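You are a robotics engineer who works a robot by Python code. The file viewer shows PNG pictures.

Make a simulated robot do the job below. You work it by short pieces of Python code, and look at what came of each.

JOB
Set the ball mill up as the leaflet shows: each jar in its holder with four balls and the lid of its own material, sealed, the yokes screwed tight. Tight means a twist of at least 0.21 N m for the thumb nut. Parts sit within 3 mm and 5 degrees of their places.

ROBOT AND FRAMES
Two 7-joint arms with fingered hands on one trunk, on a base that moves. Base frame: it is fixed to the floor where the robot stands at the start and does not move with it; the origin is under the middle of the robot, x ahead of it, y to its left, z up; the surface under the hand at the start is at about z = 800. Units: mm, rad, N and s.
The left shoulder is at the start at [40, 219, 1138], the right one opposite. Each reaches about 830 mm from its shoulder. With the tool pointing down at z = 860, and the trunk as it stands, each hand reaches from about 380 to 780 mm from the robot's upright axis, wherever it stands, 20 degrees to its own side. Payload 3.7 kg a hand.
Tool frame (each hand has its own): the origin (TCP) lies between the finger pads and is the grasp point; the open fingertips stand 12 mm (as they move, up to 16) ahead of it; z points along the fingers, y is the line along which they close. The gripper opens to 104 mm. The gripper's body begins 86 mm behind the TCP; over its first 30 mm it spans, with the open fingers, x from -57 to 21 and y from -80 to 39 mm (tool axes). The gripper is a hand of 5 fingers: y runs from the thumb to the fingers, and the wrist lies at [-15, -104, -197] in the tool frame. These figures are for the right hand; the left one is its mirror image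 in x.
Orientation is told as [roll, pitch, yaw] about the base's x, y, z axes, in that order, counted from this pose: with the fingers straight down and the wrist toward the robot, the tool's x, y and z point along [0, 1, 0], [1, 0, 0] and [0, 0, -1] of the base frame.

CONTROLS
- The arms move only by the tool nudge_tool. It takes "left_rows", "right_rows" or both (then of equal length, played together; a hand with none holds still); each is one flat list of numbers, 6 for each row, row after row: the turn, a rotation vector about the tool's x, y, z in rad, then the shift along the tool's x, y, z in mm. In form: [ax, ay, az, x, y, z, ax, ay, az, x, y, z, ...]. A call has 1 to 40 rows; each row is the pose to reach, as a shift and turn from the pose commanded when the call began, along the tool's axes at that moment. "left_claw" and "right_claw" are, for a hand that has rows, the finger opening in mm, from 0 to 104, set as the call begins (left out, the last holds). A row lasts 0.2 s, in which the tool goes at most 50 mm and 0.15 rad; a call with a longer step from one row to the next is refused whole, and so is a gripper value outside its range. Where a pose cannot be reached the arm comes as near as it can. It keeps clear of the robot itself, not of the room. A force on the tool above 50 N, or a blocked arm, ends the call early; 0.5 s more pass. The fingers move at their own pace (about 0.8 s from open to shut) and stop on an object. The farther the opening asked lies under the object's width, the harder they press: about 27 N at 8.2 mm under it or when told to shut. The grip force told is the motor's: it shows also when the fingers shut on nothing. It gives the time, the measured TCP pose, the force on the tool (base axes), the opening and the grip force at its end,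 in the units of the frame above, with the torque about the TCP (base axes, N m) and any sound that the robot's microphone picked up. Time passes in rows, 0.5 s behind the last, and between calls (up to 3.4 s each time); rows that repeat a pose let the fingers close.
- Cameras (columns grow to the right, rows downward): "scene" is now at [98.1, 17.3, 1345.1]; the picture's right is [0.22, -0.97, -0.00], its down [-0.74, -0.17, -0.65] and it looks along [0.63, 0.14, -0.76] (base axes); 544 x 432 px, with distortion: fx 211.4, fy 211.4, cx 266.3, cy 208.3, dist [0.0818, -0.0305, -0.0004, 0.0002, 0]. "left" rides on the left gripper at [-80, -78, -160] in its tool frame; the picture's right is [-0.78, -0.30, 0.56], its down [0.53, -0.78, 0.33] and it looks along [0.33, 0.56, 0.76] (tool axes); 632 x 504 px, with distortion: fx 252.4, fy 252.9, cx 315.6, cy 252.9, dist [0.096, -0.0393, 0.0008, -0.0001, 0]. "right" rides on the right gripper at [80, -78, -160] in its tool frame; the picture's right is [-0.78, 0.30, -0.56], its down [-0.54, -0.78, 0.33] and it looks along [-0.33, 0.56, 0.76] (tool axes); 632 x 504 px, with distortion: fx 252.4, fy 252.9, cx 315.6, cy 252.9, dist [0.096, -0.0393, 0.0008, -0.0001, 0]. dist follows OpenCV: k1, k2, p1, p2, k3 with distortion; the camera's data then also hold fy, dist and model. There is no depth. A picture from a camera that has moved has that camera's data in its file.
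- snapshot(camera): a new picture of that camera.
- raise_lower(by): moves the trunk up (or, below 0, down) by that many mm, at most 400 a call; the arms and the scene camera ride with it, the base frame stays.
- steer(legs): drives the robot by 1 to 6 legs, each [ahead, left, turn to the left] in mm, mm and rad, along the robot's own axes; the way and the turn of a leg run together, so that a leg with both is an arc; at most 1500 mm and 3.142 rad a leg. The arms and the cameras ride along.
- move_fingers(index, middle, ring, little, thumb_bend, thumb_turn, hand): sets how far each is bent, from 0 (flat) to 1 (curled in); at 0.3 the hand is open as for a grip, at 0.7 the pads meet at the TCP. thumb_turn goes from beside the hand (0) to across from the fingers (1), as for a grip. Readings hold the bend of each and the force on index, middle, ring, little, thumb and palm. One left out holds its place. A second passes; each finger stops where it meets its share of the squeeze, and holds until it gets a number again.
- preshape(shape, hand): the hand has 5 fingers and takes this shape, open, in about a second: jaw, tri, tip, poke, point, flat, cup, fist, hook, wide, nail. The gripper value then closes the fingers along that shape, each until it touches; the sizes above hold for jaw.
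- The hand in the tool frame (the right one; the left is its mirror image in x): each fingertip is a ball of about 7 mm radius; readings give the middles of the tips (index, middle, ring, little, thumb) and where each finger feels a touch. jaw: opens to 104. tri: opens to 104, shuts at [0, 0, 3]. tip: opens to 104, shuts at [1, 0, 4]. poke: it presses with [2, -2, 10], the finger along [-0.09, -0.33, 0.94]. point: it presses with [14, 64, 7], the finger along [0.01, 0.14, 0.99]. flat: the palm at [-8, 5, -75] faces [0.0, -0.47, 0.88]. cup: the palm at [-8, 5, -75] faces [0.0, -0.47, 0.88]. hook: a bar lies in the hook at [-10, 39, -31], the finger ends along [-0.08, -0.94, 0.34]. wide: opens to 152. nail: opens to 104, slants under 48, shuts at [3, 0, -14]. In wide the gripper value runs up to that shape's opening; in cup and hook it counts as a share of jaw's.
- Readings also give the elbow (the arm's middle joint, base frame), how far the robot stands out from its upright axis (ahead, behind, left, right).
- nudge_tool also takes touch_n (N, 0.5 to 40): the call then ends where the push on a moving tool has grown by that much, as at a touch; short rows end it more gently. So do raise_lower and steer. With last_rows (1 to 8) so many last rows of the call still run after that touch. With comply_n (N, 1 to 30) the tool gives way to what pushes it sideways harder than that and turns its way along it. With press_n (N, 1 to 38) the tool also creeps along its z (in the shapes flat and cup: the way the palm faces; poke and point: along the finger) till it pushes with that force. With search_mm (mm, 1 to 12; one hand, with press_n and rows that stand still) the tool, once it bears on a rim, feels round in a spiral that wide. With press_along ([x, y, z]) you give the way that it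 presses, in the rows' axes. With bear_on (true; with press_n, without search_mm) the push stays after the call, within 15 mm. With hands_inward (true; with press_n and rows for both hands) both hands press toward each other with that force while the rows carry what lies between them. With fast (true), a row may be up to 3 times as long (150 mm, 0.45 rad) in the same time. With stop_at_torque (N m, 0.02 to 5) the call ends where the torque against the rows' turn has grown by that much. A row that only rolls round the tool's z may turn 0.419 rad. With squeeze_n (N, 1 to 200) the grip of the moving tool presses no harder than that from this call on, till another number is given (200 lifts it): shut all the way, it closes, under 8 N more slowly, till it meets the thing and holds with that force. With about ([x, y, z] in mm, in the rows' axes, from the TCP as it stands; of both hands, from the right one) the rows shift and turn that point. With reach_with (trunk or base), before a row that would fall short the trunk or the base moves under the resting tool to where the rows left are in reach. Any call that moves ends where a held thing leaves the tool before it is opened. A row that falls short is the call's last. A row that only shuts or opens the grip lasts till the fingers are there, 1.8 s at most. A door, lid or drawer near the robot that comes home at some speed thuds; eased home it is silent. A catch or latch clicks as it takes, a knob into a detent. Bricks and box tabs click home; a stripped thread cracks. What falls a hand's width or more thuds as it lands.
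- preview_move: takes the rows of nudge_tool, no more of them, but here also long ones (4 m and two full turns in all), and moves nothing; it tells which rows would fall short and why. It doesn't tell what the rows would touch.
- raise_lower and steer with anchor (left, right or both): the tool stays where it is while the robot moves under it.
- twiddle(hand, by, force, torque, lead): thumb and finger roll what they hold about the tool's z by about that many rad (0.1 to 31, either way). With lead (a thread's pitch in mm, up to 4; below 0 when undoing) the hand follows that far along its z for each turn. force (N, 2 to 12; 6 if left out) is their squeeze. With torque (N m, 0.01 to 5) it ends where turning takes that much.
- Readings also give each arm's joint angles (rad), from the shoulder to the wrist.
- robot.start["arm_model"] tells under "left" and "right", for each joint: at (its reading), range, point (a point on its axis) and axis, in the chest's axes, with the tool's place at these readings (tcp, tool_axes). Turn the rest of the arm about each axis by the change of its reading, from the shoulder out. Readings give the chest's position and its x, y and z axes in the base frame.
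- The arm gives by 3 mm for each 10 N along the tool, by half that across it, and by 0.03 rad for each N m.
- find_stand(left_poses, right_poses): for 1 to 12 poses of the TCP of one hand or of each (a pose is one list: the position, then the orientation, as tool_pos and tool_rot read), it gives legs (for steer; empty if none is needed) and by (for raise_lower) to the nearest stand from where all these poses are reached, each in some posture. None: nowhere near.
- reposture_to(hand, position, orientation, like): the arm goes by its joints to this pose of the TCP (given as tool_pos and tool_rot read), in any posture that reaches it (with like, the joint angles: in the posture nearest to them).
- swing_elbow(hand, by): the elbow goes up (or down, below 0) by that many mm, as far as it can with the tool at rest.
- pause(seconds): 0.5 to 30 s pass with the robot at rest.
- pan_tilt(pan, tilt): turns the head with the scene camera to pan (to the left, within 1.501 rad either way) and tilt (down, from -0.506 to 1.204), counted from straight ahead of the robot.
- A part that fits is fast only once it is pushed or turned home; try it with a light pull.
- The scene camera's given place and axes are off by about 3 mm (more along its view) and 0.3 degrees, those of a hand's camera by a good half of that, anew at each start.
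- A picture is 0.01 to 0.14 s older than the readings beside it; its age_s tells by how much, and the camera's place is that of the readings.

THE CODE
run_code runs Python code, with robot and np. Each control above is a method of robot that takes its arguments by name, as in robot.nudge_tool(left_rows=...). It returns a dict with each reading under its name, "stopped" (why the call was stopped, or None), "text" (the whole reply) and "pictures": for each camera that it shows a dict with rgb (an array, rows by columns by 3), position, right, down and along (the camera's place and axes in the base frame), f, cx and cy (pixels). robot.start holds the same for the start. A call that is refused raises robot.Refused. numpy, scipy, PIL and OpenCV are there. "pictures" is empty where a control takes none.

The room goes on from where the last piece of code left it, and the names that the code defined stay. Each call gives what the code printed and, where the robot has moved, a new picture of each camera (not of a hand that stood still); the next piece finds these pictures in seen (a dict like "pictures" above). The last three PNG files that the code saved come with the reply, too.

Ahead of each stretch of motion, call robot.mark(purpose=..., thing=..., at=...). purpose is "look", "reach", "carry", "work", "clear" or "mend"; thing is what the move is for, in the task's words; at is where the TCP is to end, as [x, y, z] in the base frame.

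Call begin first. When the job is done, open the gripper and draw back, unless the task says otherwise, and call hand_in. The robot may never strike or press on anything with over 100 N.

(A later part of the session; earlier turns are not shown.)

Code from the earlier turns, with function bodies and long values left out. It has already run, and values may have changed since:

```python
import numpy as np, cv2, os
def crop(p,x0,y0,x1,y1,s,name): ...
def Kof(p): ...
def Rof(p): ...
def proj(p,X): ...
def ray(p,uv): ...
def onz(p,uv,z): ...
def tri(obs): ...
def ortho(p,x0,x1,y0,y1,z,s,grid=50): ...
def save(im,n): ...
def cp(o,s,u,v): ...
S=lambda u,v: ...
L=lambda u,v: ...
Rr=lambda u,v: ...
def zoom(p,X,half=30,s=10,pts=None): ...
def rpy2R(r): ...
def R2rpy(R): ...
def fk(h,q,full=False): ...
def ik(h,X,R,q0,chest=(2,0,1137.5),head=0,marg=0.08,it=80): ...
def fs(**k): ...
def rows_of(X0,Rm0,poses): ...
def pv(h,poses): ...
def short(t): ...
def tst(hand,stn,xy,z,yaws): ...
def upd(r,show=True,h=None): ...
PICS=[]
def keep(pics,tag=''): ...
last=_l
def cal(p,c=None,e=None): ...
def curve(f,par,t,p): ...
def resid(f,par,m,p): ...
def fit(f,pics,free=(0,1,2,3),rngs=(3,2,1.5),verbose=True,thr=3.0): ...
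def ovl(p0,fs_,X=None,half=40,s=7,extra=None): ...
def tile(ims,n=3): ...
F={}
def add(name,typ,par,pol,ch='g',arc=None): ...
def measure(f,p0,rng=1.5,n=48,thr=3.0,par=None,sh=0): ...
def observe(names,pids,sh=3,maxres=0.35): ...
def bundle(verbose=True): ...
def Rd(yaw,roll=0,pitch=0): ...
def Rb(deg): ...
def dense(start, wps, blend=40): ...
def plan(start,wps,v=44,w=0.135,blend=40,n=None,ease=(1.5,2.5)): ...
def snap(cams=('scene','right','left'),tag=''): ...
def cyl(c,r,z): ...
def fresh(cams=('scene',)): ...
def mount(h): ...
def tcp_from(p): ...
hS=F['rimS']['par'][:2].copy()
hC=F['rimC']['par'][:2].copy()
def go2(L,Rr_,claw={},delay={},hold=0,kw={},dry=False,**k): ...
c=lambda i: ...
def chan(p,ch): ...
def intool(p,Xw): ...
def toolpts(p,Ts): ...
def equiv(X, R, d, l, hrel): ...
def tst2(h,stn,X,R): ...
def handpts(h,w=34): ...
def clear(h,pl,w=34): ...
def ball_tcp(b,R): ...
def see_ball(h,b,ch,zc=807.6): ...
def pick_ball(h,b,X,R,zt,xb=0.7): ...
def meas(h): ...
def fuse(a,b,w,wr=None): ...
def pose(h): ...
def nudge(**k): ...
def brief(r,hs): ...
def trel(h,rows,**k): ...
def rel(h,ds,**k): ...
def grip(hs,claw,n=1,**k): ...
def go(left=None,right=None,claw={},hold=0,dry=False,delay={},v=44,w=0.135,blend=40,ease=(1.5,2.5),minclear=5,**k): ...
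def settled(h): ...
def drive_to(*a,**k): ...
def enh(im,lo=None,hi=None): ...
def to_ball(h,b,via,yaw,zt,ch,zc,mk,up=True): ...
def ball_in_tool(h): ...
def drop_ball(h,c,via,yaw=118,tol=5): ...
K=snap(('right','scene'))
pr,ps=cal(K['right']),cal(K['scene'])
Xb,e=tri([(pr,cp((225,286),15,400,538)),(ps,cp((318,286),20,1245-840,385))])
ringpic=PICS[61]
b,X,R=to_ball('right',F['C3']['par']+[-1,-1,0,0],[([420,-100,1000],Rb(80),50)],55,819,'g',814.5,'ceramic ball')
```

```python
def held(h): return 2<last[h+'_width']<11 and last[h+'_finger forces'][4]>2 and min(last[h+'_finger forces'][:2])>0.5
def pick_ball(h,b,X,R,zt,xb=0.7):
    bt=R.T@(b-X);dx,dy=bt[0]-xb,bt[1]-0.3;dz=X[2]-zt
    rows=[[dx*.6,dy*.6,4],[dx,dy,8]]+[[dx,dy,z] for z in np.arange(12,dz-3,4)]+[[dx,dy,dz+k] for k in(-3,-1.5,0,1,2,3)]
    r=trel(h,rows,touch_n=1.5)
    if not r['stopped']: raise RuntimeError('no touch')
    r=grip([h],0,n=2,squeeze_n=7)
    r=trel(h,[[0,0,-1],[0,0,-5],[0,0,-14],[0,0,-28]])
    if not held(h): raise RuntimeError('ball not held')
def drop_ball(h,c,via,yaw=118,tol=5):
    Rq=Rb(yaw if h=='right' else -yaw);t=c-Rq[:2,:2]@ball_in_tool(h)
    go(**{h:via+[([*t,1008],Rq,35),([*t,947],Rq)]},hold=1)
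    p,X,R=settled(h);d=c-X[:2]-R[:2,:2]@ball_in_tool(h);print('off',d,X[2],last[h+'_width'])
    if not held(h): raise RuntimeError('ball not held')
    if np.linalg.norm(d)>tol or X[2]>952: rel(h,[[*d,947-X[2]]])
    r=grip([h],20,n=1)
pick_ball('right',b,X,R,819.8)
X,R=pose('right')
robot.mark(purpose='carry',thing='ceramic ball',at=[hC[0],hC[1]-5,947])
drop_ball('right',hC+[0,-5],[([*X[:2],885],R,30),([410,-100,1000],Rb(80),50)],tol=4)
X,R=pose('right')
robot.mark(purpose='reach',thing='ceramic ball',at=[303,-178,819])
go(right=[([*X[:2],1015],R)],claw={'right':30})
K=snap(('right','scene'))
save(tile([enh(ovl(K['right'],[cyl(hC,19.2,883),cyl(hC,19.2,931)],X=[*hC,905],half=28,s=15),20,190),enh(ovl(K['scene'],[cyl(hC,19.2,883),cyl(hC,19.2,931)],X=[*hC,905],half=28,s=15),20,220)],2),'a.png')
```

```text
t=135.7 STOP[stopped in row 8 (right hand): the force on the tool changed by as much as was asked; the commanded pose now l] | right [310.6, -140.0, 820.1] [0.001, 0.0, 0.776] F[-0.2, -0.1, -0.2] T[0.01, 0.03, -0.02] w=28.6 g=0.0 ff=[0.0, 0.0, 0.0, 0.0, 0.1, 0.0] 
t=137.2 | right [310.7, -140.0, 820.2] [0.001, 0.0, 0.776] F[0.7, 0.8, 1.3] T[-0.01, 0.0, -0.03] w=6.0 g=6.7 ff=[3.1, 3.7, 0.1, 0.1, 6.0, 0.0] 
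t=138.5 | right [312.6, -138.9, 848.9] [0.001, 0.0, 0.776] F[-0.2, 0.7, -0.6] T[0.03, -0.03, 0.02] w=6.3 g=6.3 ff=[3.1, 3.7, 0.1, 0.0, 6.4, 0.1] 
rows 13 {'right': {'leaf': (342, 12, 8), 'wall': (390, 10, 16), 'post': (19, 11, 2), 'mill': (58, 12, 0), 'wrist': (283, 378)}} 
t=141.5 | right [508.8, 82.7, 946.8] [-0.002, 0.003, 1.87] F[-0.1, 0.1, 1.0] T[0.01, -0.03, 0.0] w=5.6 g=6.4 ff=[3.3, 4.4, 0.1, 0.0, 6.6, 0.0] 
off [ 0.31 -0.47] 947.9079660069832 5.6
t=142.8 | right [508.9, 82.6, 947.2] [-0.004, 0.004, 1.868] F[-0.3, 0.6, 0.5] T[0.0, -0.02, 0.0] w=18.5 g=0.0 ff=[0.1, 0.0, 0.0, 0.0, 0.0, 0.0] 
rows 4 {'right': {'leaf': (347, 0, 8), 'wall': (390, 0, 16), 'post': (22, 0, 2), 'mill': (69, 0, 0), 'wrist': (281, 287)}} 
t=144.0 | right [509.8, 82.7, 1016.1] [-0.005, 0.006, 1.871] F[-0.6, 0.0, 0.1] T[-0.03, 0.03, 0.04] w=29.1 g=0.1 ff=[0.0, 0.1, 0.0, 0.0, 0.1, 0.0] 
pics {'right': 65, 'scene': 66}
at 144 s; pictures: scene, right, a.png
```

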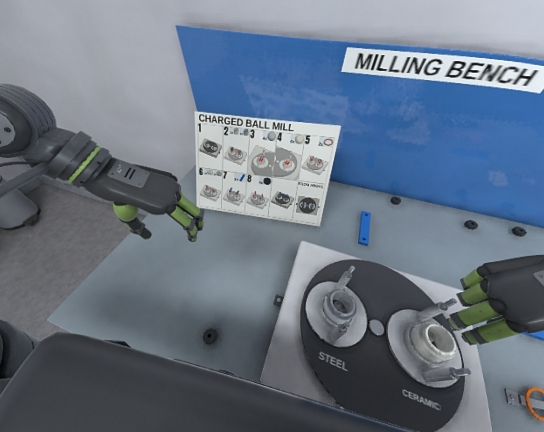

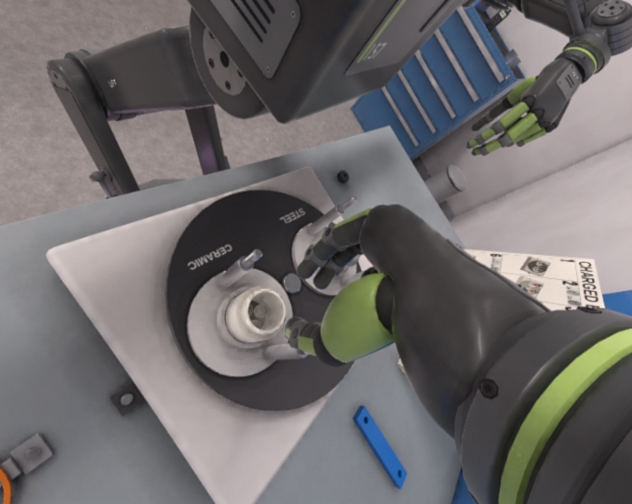

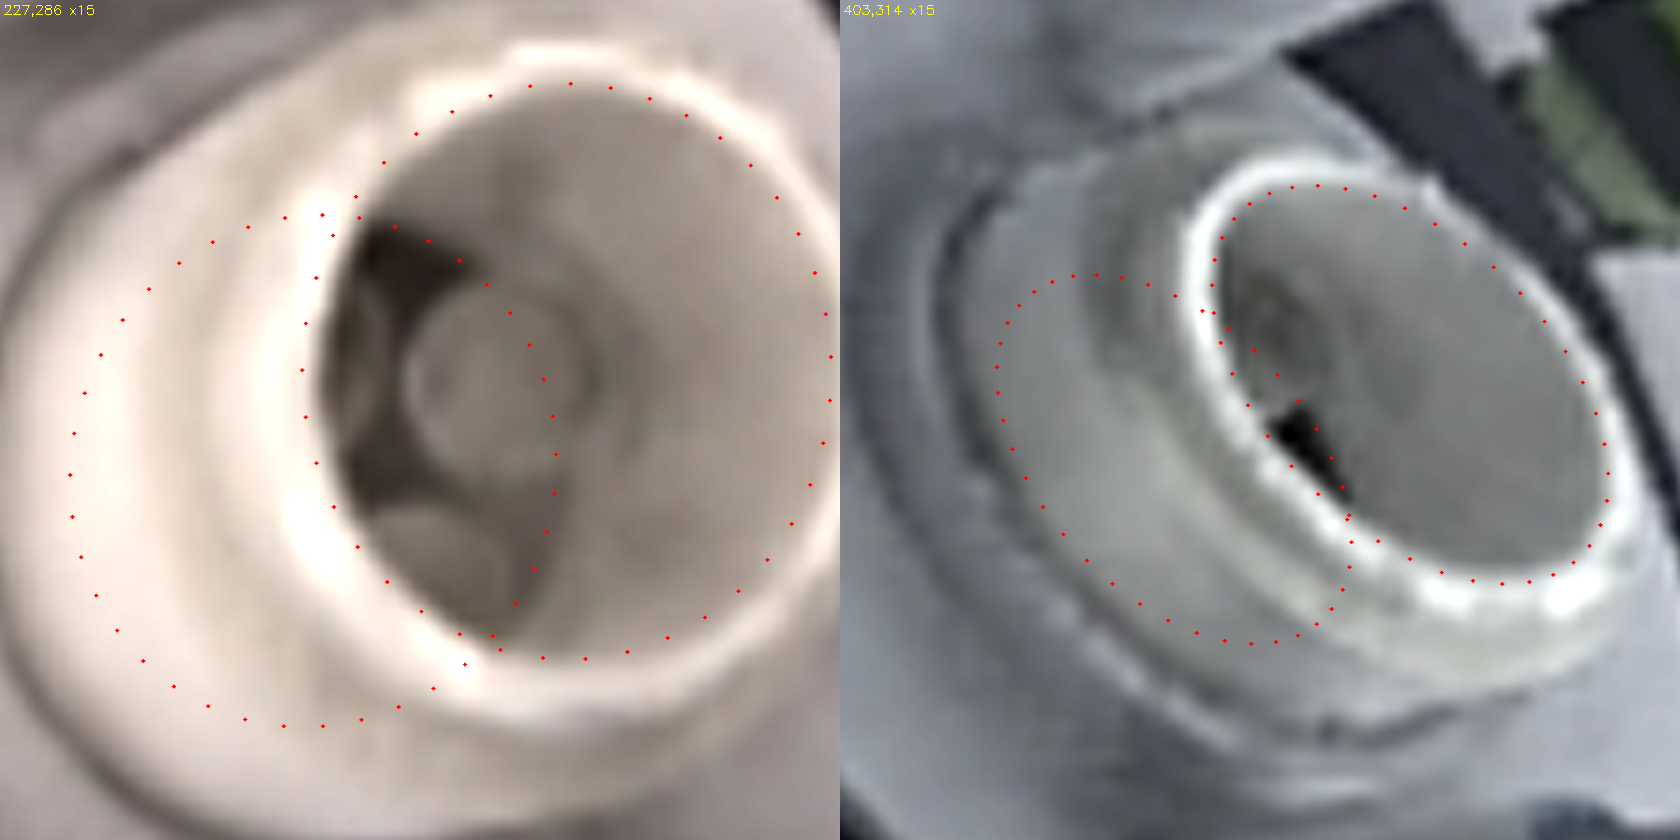

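```python
pr=cal(K['right'])
Bs=np.array([onz(pr,cp((227,286),15,*uv),891)[:2]-hC for uv in((503,385),(290,370),(412,603))]);print(Bs)
an=np.radians(np.arange(0,360,5));cand=11.7*np.c_[np.cos(an),np.sin(an)]
dm=np.linalg.norm(cand[:,None]-Bs[None],axis=2).min(1);gap=cand[dm.argmax()]/11.7;print(gap,dm.max())
b,X,R=to_ball('right',F['C4']['par']+[-0.5,-0.5,0,0],[([420,-100,1000],Rb(80),50)],55,819,'g',814.5,'ceramic ball')
```

```text
[[ 4.99 11.21]
 [-8.1   0.36]
 [10.88 -5.33]]
[-0.09 -1.  ] 13.478219663833807
rows 12 {'right': {'leaf': (381, 0, 8), 'wall': (397, 0, 16), 'post': (36, 0, 0), 'mill': (116, 3, 0), 'wrist': (286, 421)}} 
t=147.2 | right [303.0, -179.3, 838.8] [0.0, -0.002, 0.775] F[-0.2, -0.5, 0.5] T[0.01, 0.0, -0.01] w=29.2 g=0.1 ff=[0.0, 0.0, 0.1, 0.0, 0.0, 0.1] 
ball [ 303.25 -178.33  814.5     7.3 ] [(67, 48, 0.23)]
tcp [ 301.3  -178.6   839.76] ball in tool [-1.19  1.53 25.27]
at 147 s; pictures: scene, right, a.png
```

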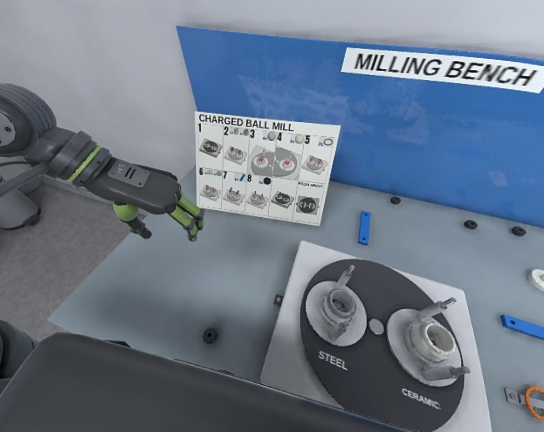

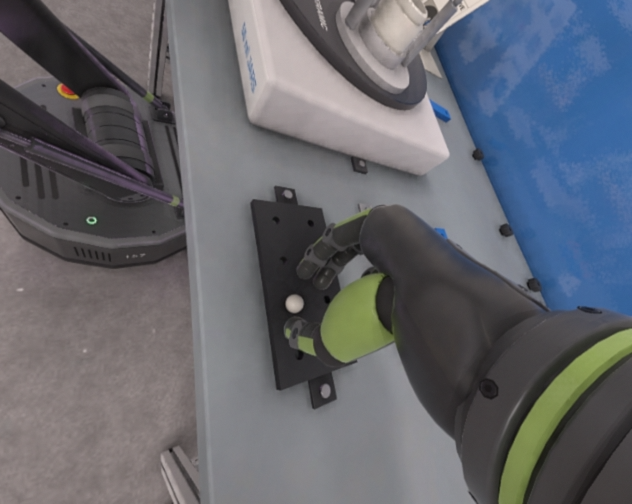

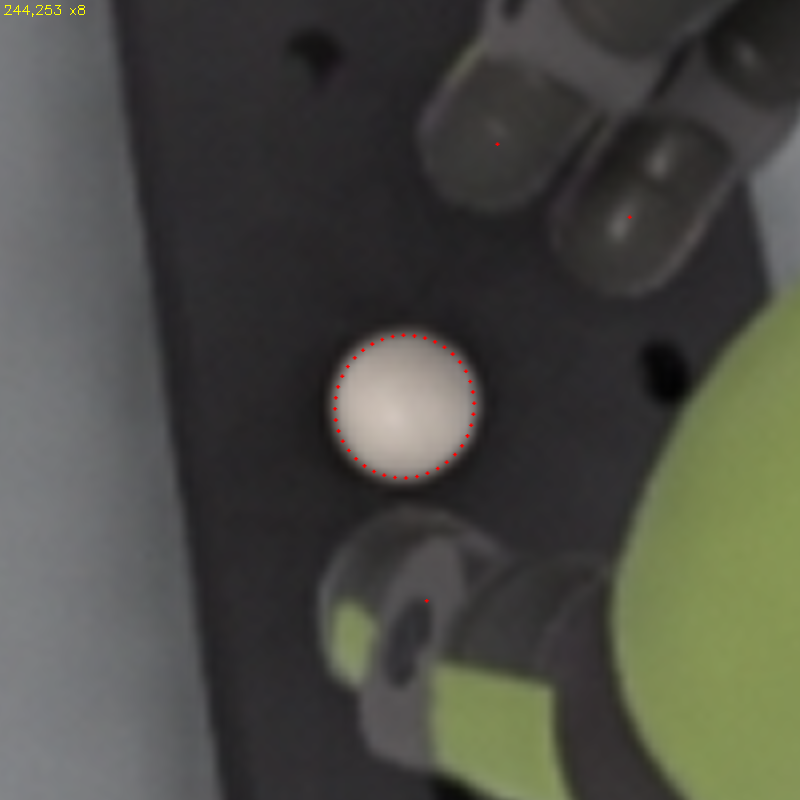

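```python
pick_ball('right',b,X,R,819.8)
X,R=pose('right')
c4=hC+7.5*gap
robot.mark(purpose='carry',thing='ceramic ball',at=[*c4,947])
drop_ball('right',c4,[([*X[:2],885],R,30),([410,-100,1000],Rb(80),50)],tol=2.2)
X,R=pose('right')
robot.mark(purpose='reach',thing='sealing ring',at=[452,-147,814])
go(right=[([*X[:2],1015],R)],claw={'right':76})
K=snap(('right','scene'))
save(tile([enh(ovl(K['right'],[cyl(hC,19.2,883),cyl(hC,19.2,931)],X=[*hC,905],half=28,s=15),20,190),enh(ovl(K['scene'],[cyl(hC,19.2,883),cyl(hC,19.2,931)],X=[*hC,905],half=28,s=15),20,220)],2),'a.png')
crop(ringpic,55,265,225,504,6,'b.png')
```

```text
t=149.2 STOP[stopped in row 8 (right hand): the force on the tool changed by as much as was asked; the commanded pose now l] | right [302.3, -178.2, 820.1] [0.0, -0.002, 0.775] F[0.8, 0.3, -0.5] T[0.0, 0.01, -0.03] w=29.2 g=0.0 ff=[0.0, 0.1, 0.0, 0.1, 0.0, 0.1] 
t=150.9 | right [302.3, -179.9, 820.7] [0.001, -0.002, 0.773] F[0.1, -0.6, 3.0] T[0.03, -0.01, 0.02] w=5.3 g=5.5 ff=[2.3, 5.1, 0.1, 0.0, 6.2, 0.0] 
t=152.8 | right [305.1, -176.8, 848.5] [0.0, -0.001, 0.775] F[0.3, -0.6, -0.6] T[0.0, 0.02, -0.01] w=5.0 g=5.9 ff=[2.8, 4.1, 0.1, 0.0, 5.6, 0.1] 
rows 13 {'right': {'leaf': (344, 12, 8), 'wall': (390, 12, 16), 'post': (17, 12, 2), 'mill': (58, 12, 0), 'wrist': (285, 416)}} 
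t=156.4 | right [509.4, 80.9, 947.1] [0.002, -0.003, 1.87] F[-0.1, 0.5, 0.2] T[-0.01, -0.02, -0.01] w=4.4 g=6.9 ff=[2.9, 5.0, 0.1, 0.0, 6.8, 0.0] 
off [-1.99 -0.48] 948.8231924806801 4.4
t=157.7 | right [509.4, 80.8, 947.1] [0.004, -0.003, 1.87] F[-0.7, 0.4, -0.3] T[-0.03, 0.01, 0.01] w=21.6 g=0.0 ff=[0.0, 0.0, 0.0, 0.0, 0.0, 0.0] 
rows 4 {'right': {'leaf': (347, 0, 8), 'wall': (388, 0, 16), 'post': (25, 0, 0), 'mill': (69, 0, 11), 'wrist': (283, 289)}} 
t=158.9 | right [511.6, 79.6, 1015.5] [0.002, -0.003, 1.87] F[0.2, -0.3, 0.2] T[0.0, -0.02, 0.0] w=74.5 g=0.1 ff=[0.0, 0.1, 0.0, 0.0, 0.0, 0.0] 
pics {'right': 69, 'scene': 70}
at 159 s; pictures: scene, right, a.png, b.png
```

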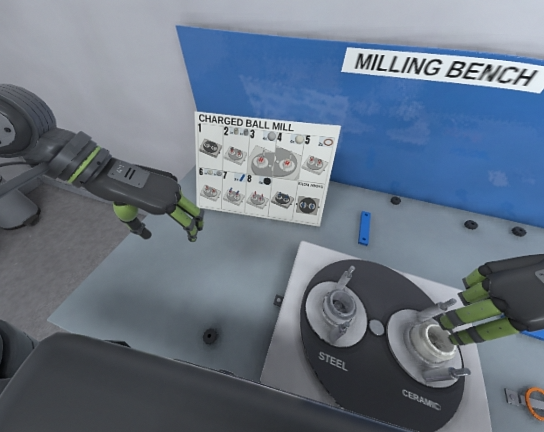

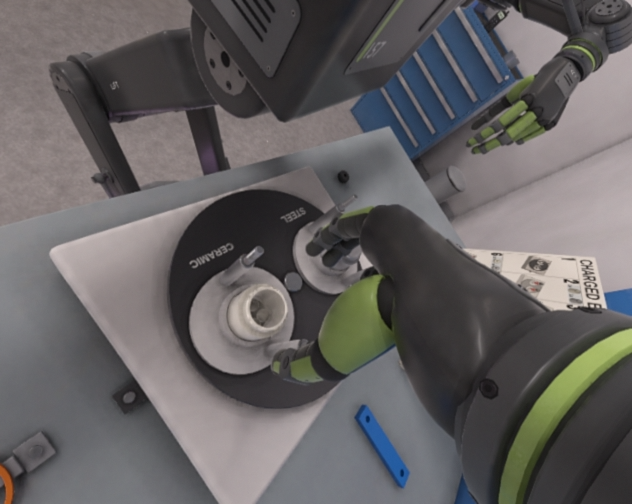

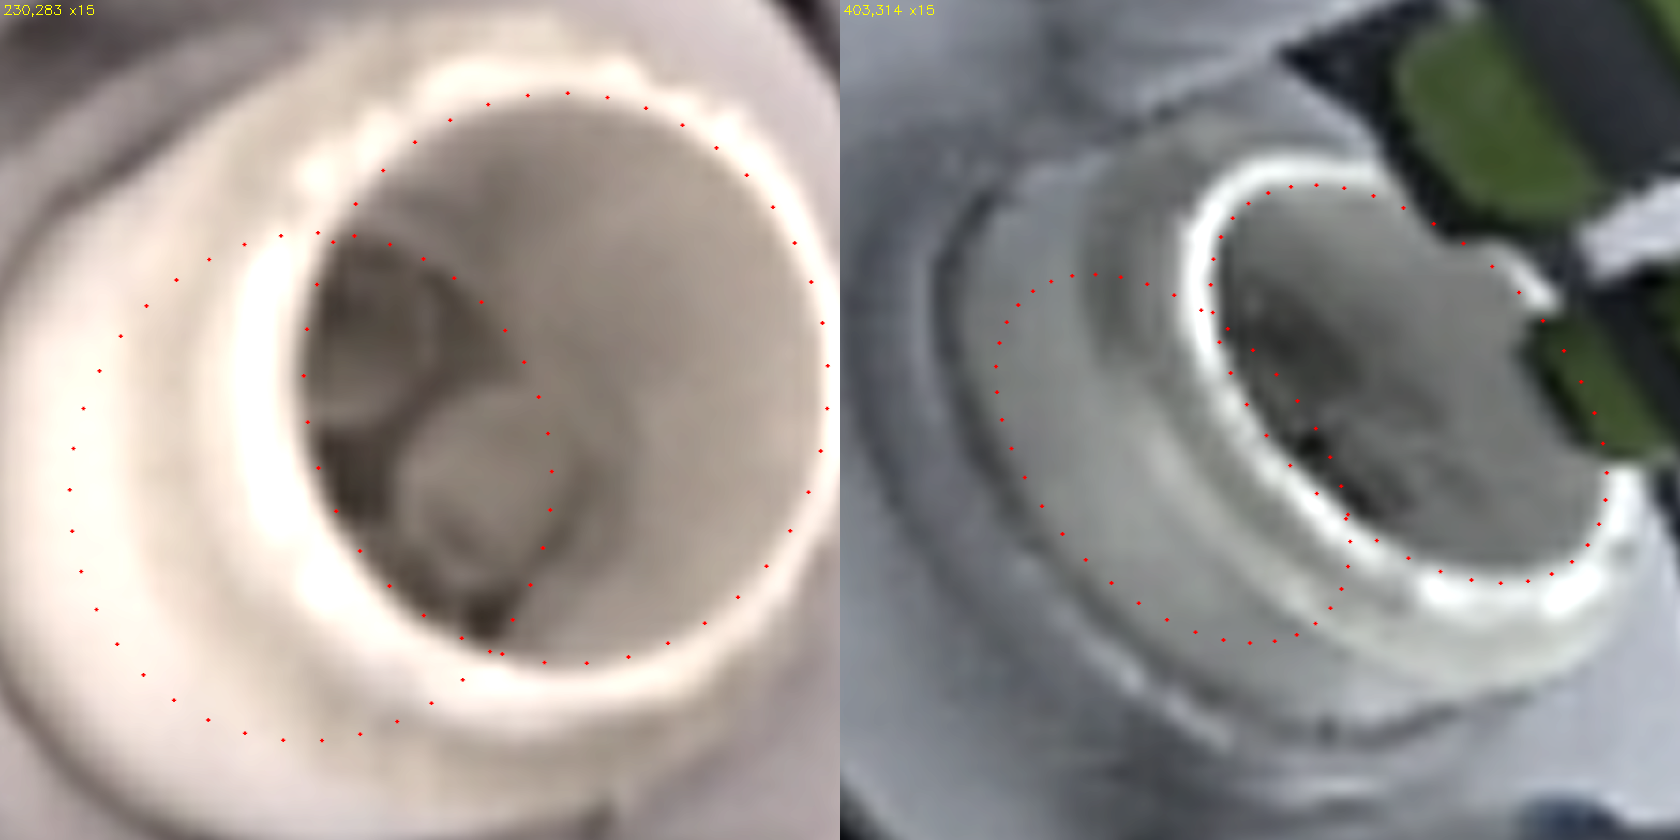

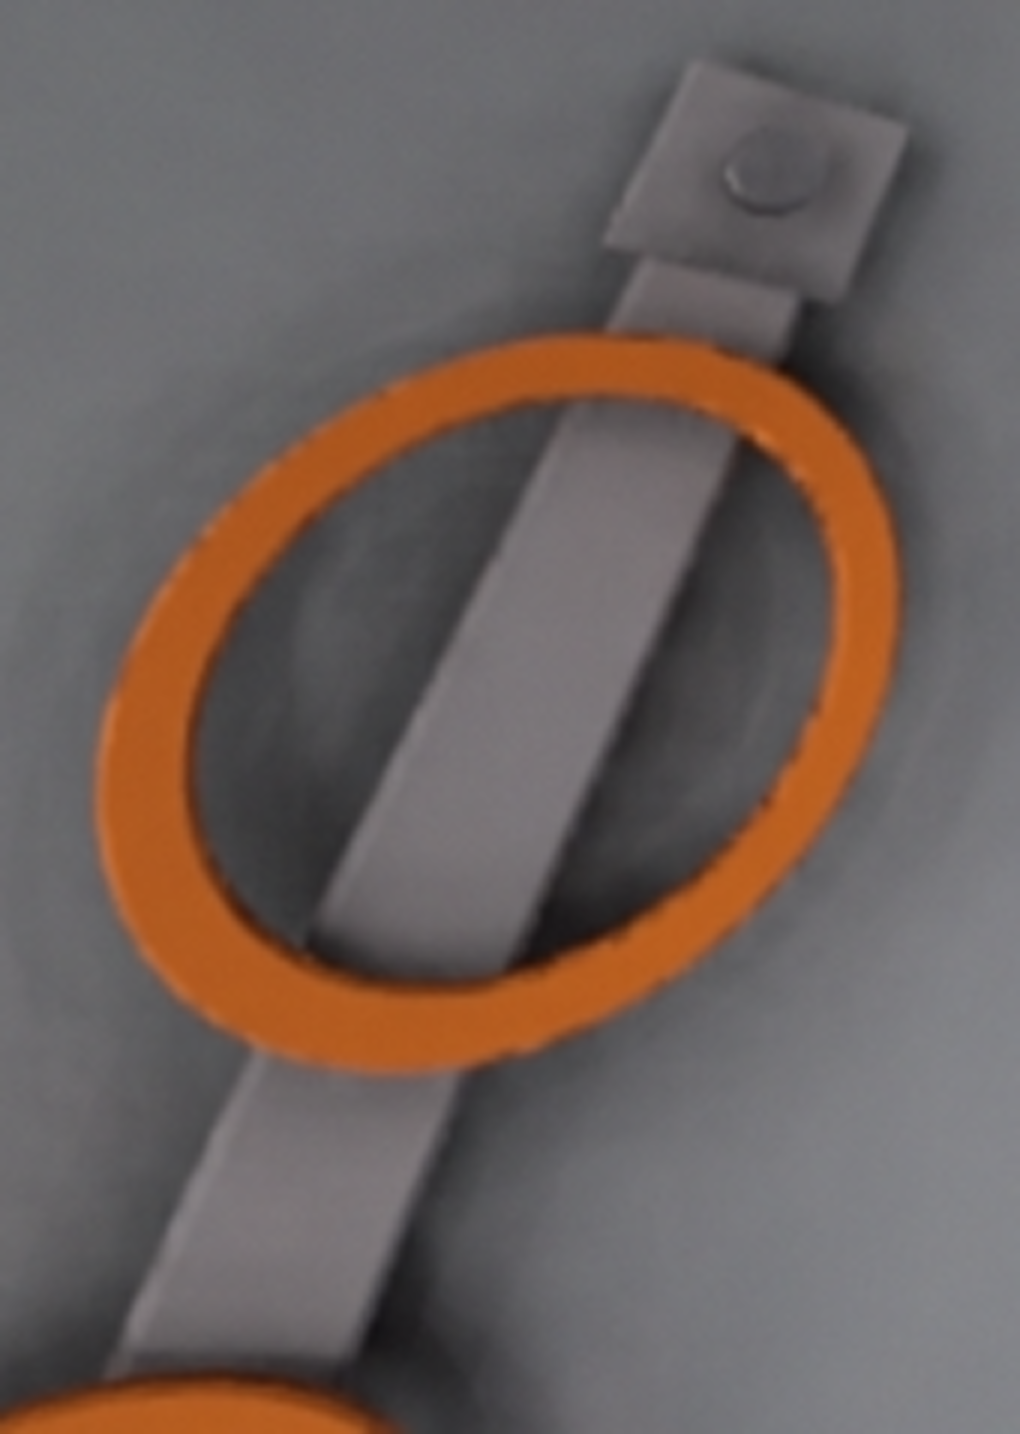

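```python
rp=[PICS[i] for i in(1,4,6,61)]
a=dict(name='outer far',type='circle',par=np.array([452.2,-147,811,29.]),pol=-1,ch='o',arc=(np.pi,1.5));fit(a,rp)
b_=dict(name='inner near',type='circle',par=np.array([452.2,-147,811,23.5]),pol=1,ch='o',arc=(0,1.5));fit(b_,rp)
c_=dict(name='outer near(bottom)',type='circle',par=np.array([452.2,-147,808,29.]),pol=-1,ch='o',arc=(0,1.5));fit(c_,rp)
d_=dict(name='inner far(bottom)',type='circle',par=np.array([452.2,-147,808,23.5]),pol=1,ch='o',arc=(np.pi,1.5));fit(d_,rp)
# jar profile, from the close pictures on the bench
jc=F['jarC']['par'];js=F['jarS']['par']
save(tile([ovl(PICS[11],[cyl(jc,22.5,854),cyl(jc,22.5,846),cyl(jc,27.5,846)],half=40,s=11),ovl(PICS[61],[cyl(hC,22.5,931),cyl(hC,22.5,923),cyl(hC,27.5,923)],X=[*hC,915],half=55,s=8)],2),'a.png')
save(tile([ovl(PICS[61],[a,b_],half=80,s=5),ovl(PICS[61],[c_,d_],half=80,s=5)],2),'b.png')
save(tile([ovl(PICS[36],[cyl(hS,22.5,931),cyl(hS,22.5,923),cyl(hS,27.5,923)],half=40,s=11),ovl(PICS[69],[cyl(hC,22.5,931),cyl(hC,22.5,923),cyl(hC,27.5,923)],half=40,s=11)],2),'c.png')
```

```text
outer far [ 452.09 -147.01  811.69   28.88] [(1, 48, 0.06), (4, 48, 0.06), (6, 48, 0.17), (61, 36, 1.03)]
inner near [ 452.11 -146.92  811.98   23.27] [(1, 48, 0.08), (4, 48, 0.08), (6, 48, 0.1), (61, 23, 0.62)]
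outer near(bottom) [ 452.12 -146.98  809.75   28.94] [(1, 48, 0.1), (4, 48, 0.1), (6, 48, 0.11), (61, 28, 0.65)]
inner far(bottom) [ 451.76 -147.62  808.85   23.26] [(1, 48, 0.39), (4, 48, 0.39), (6, 48, 0.1), (61, 48, 0.22)]
at 159 s; pictures: a.png, b.png, c.png
```

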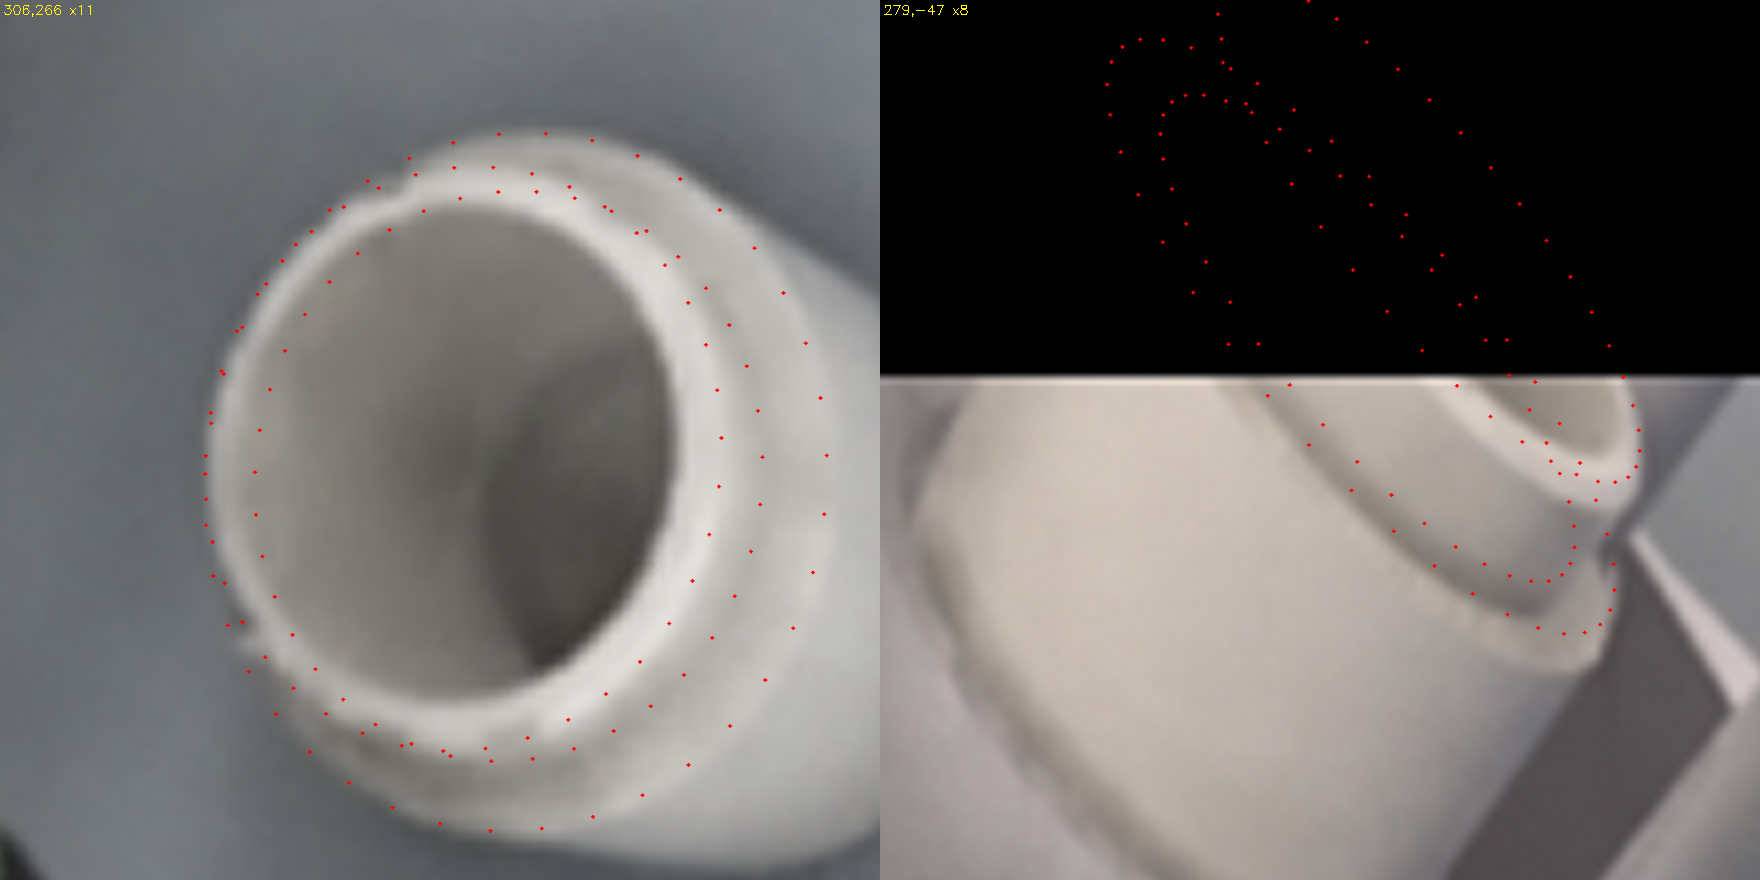

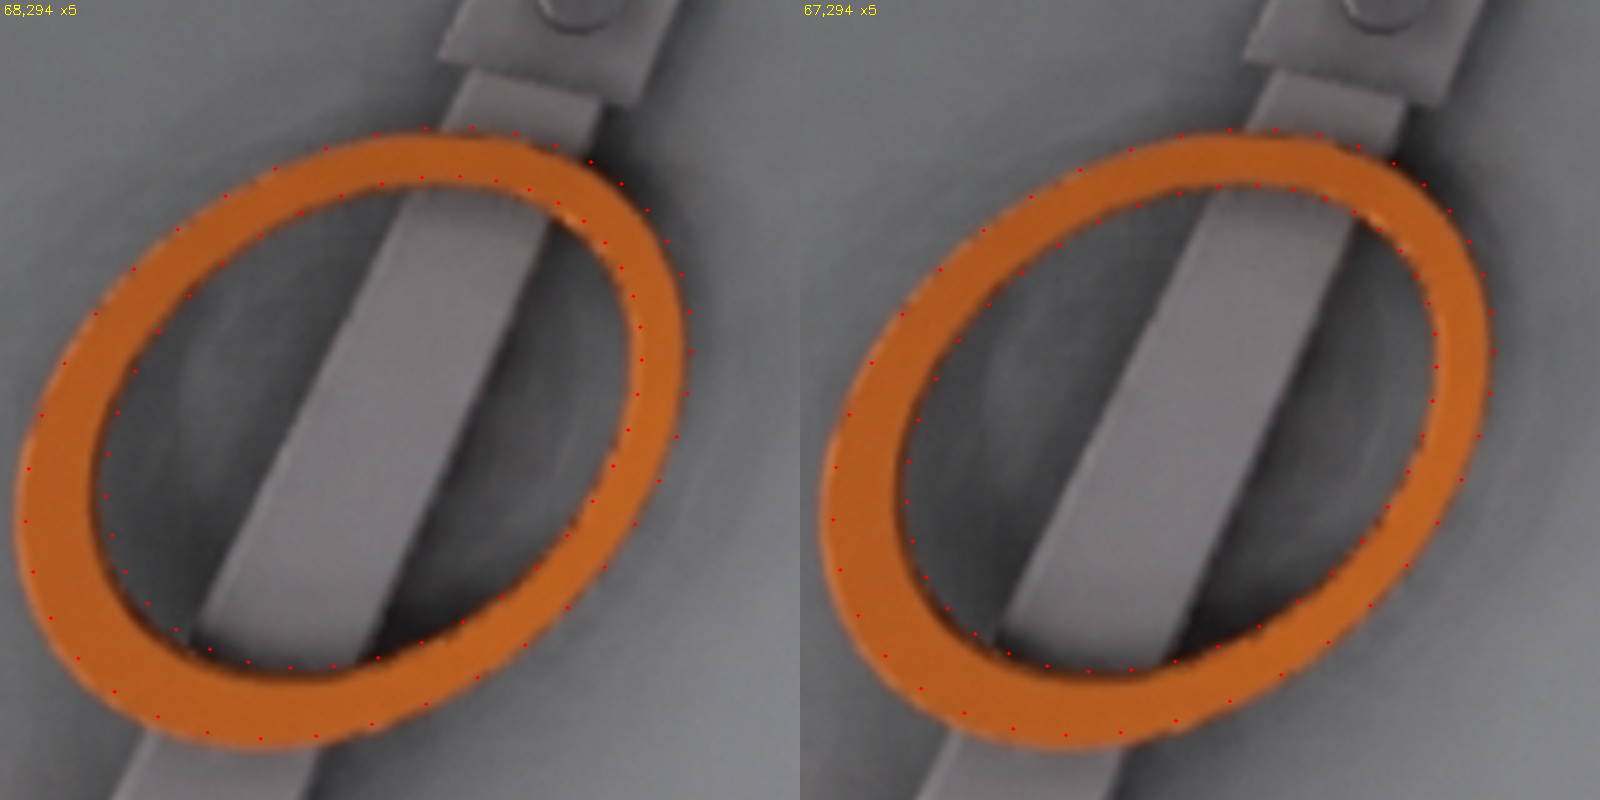

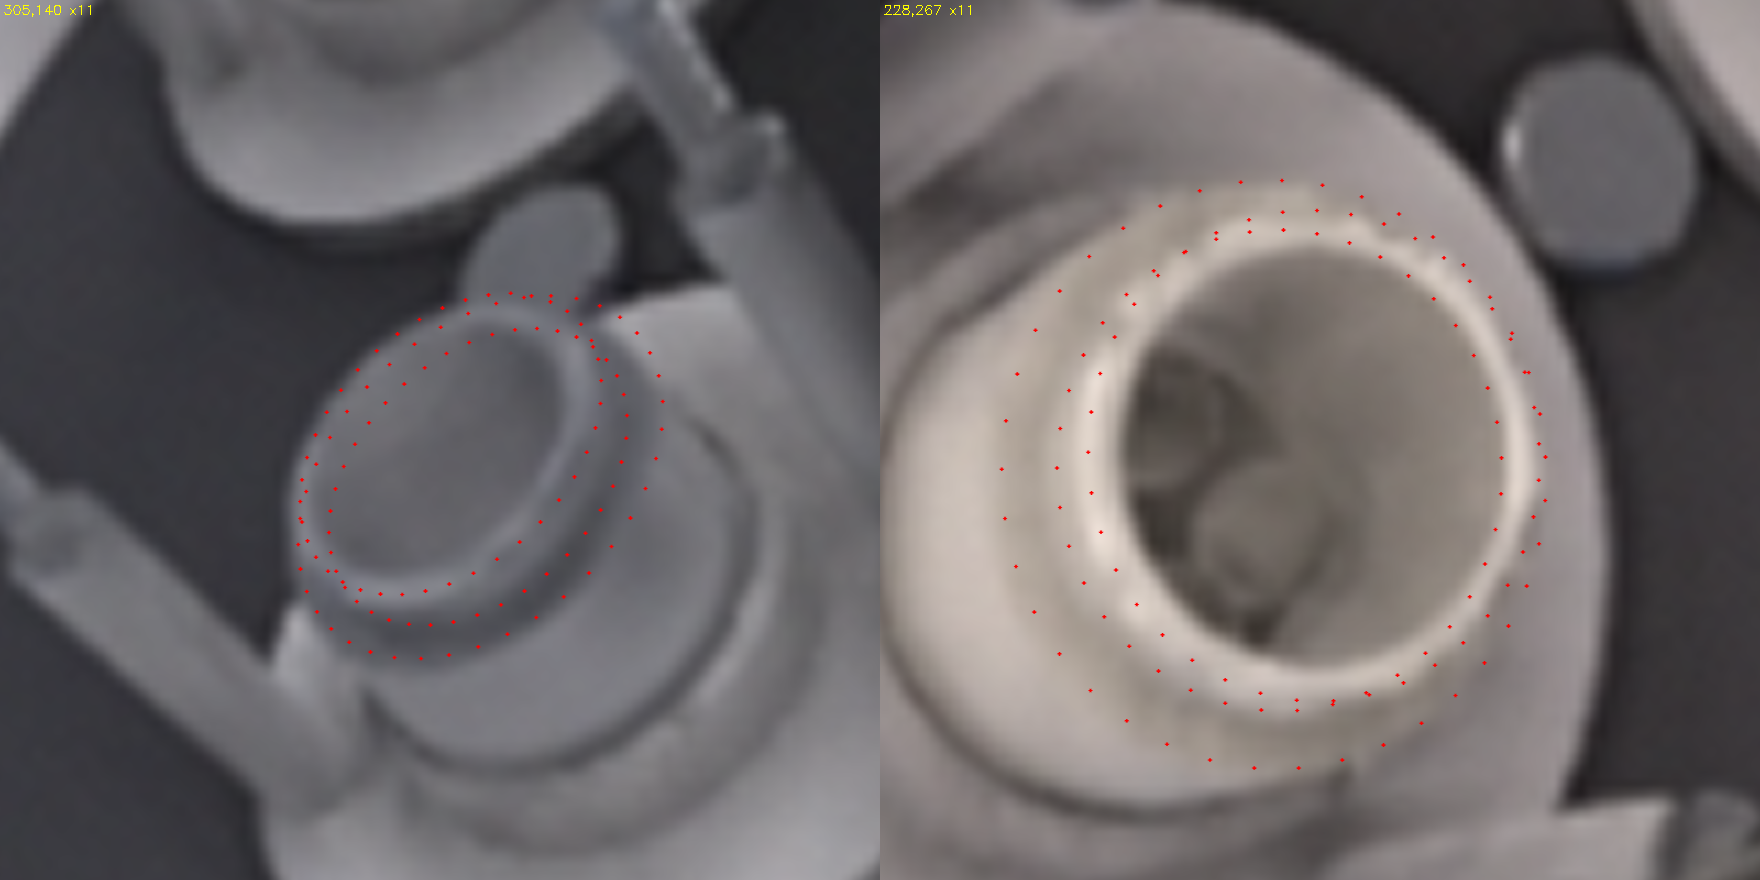

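```python
def see_ring(h,c,ztop=811.8):
    p,X,R=settled(h)
    o=dict(name='outer',type='circle',par=np.r_[c[:2],ztop-1.2,29.3],pol=-1,ch='o');fit(o,[p],free=(0,1,3),rngs=(4,2,1.5),thr=12)
    i=dict(name='inner',type='circle',par=np.r_[c[:2],ztop-1.2,22.9],pol=1,ch='o');fit(i,[p],free=(0,1,3),rngs=(4,2,1.5),thr=12)
    c=(o['par'][:3]+i['par'][:3])/2
    save(ovl(p,[o,i],half=70,s=6,extra=toolpts(p,last[h+'_fingertips'])),'a.png')
    X,R=tcp_from(p);print('tcp',X,'ring in tool',intool(p,c));return c,X,R
r1=np.array([452.0,-147.3]);Rq=Rb(30)
go(right=[([490,-80,1000],Rb(80),50),([*r1,880],Rq,30),([*r1,836],Rq)],hold=1)
c,X,R=see_ring('right',r1)
```

```text
rows 15 {'right': {'leaf': (376, 0, 8), 'wall': (390, 0, 16), 'post': (37, 1, 0), 'mill': (71, 9, 0), 'wrist': (293, 355)}} 
t=162.3 | right [450.6, -146.0, 834.6] [-0.002, 0.003, 0.338] F[0.0, -0.2, -0.1] T[0.0, -0.03, -0.04] w=74.5 g=0.1 ff=[0.0, 0.0, 0.0, 0.0, 0.0, 0.0] 
outer [ 450.99 -147.58  810.6    29.37] [(71, 48, 0.23)]
inner [ 450.73 -147.58  810.6    23.07] [(71, 48, 0.21)]
tcp [ 449.31 -146.42  835.02] ring in tool [-1.56  1.12 24.42]
at 162 s; pictures: scene, right, a.png
```

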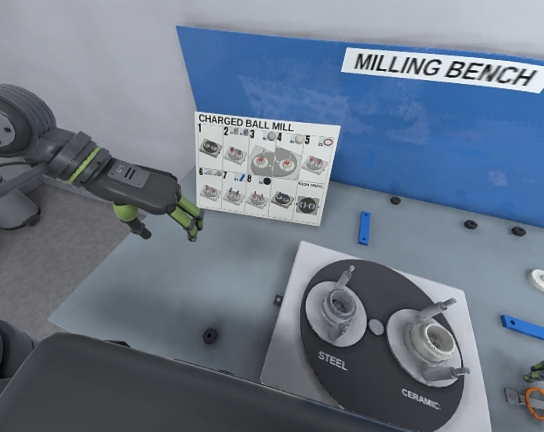

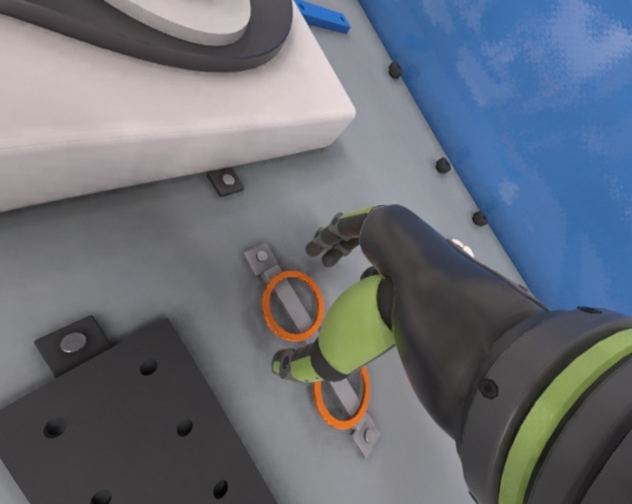

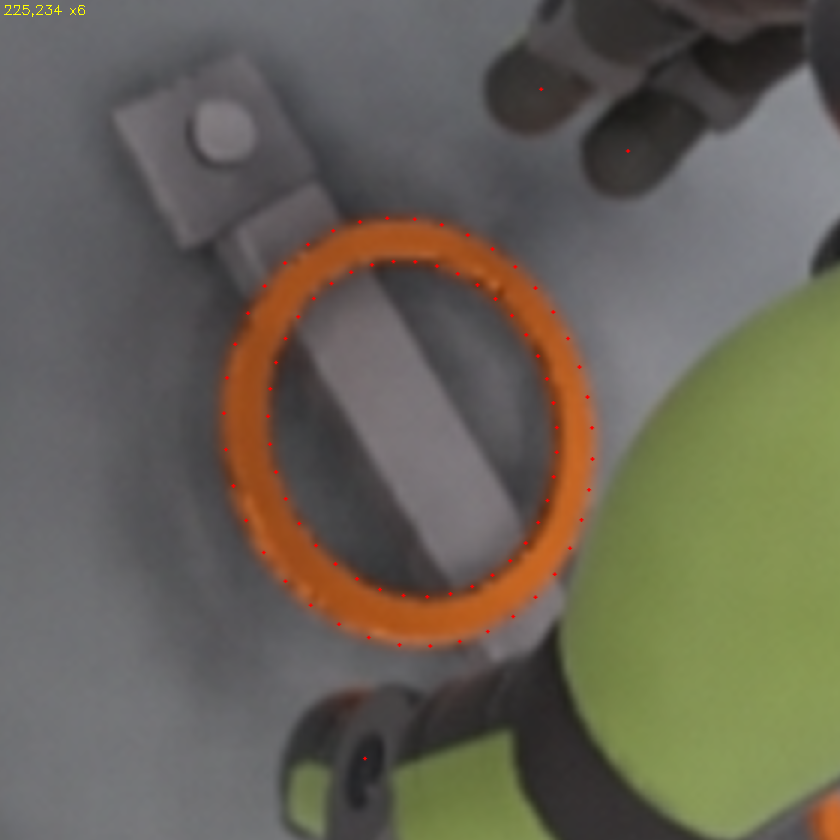

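```python
def pick_ring(h,c,X,R,zt=813.8):
    bt=R.T@(c-X);dx,dy=bt[0]-0.3,bt[1]-0.4;dz=(X[2]+meas(h)[0][2])/2-zt
    r=trel(h,[[dx*.6,dy*.6,6],[dx,dy,14],[dx,dy,dz-1.5],[dx,dy,dz]])
    r=grip([h],40,n=2,squeeze_n=7)
    print(last[h+'_fingertips'],last.get(h+'_touch'))
pick_ring('right',c,X,R)
K=snap(('right',));save(zoom(K['right'],(305,300),70,6),'a.png')
```

```text
t=163.4 | right [453.3, -149.2, 813.8] [-0.002, 0.004, 0.338] F[0.1, -0.1, -0.1] T[0.0, 0.02, 0.02] w=74.5 g=0.0 ff=[0.1, 0.0, 0.1, 0.0, 0.0, 0.0] 
t=164.7 | right [453.4, -149.2, 813.9] [-0.002, 0.004, 0.338] F[-0.2, 0.7, 0.6] T[0.01, 0.0, 0.01] w=51.2 g=7.4 ff=[3.8, 2.9, 0.0, 0.0, 6.9, 0.0] 
[[8.4, 32.8, 3.6], [-8.4, 31.9, 3.7], [-25.5, -6.7, -60.7], [-36.0, -8.1, -67.0], [0.4, -34.2, 3.2]] [[8.7, 28.2, 4.0], [-7.0, 27.1, 4.3], None, None, [-0.1, -27.1, 2.8]]
pics {'right': 72}
at 165 s; pictures: scene, right, a.png
```

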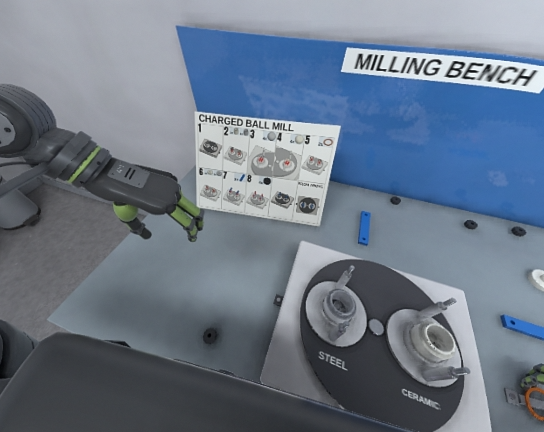

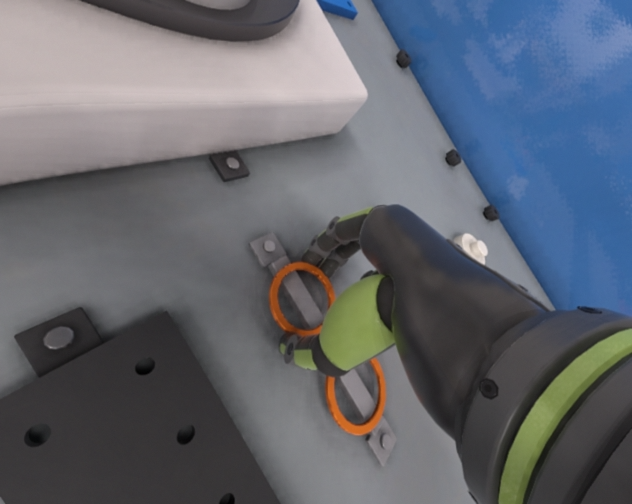

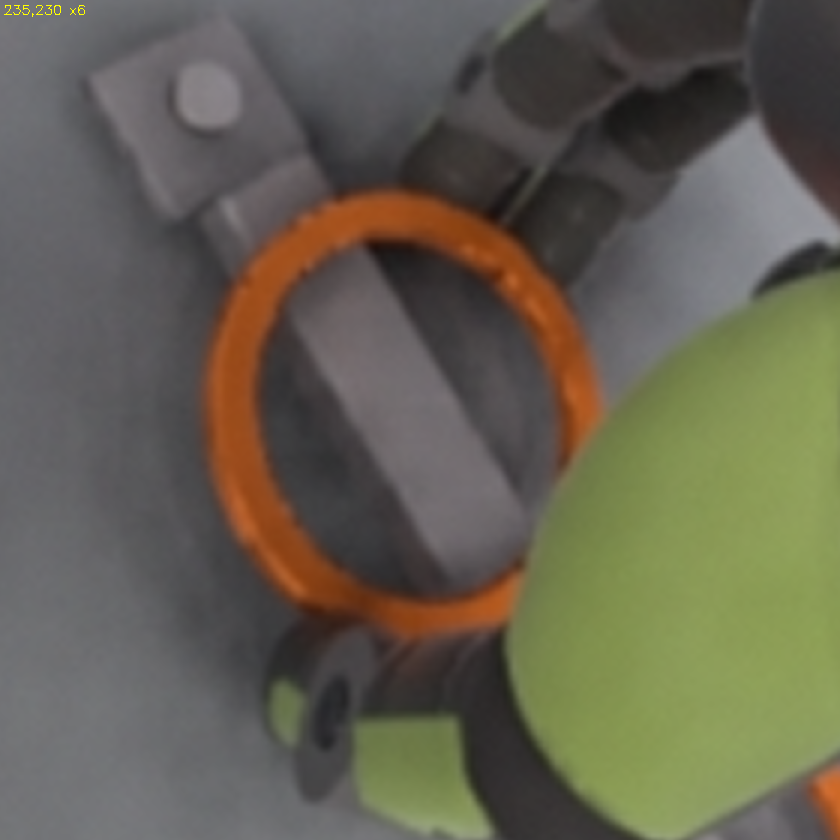

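```python
ringgrip=K['right']
robot.mark(purpose='carry',thing='sealing ring',at=[*hS,927])
trel('right',[[0,0,-2],[0,0,-7],[0,0,-16],[0,0,-30]])
X,R=pose('right');Rq=Rb(128)
if not 48<last['right_width']<54: raise RuntimeError('ring lost')
go(right=[([*X[:2],920],None,40),([490,-30,1012],Rb(95),50),([*hS,1012],Rq,35),([*hS,941],Rq)],hold=1)
p,X,R=settled('right');print(X,last['right_fingertips'])
save(zoom(p,(300,300),70,8),'a.png')
```

```text
t=166.1 | right [451.9, -149.1, 842.2] [-0.002, 0.004, 0.338] F[0.0, -0.2, 0.1] T[0.01, -0.02, 0.04] w=51.1 g=7.0 ff=[3.9, 2.9, 0.1, 0.1, 6.7, 0.0] 
rows 18 {'right': {'leaf': (284, 17, 11), 'wall': (377, 15, 16), 'post': (18, 15, 0), 'mill': (52, 17, 0), 'wrist': (269, 365)}} 
t=170.7 | right [537.4, 247.9, 942.8] [-0.004, 0.002, 2.047] F[0.8, -0.1, 0.1] T[0.02, 0.0, -0.02] w=50.9 g=7.0 ff=[3.7, 2.8, 0.0, 0.1, 6.5, 0.1] 
[537.24 247.8  942.61] [[8.4, 32.8, 3.6], [-8.4, 31.9, 3.7], [-25.1, -5.0, -64.2], [-36.7, -6.2, -71.1], [0.4, -34.2, 3.2]]
at 171 s; pictures: scene, right, a.png
```

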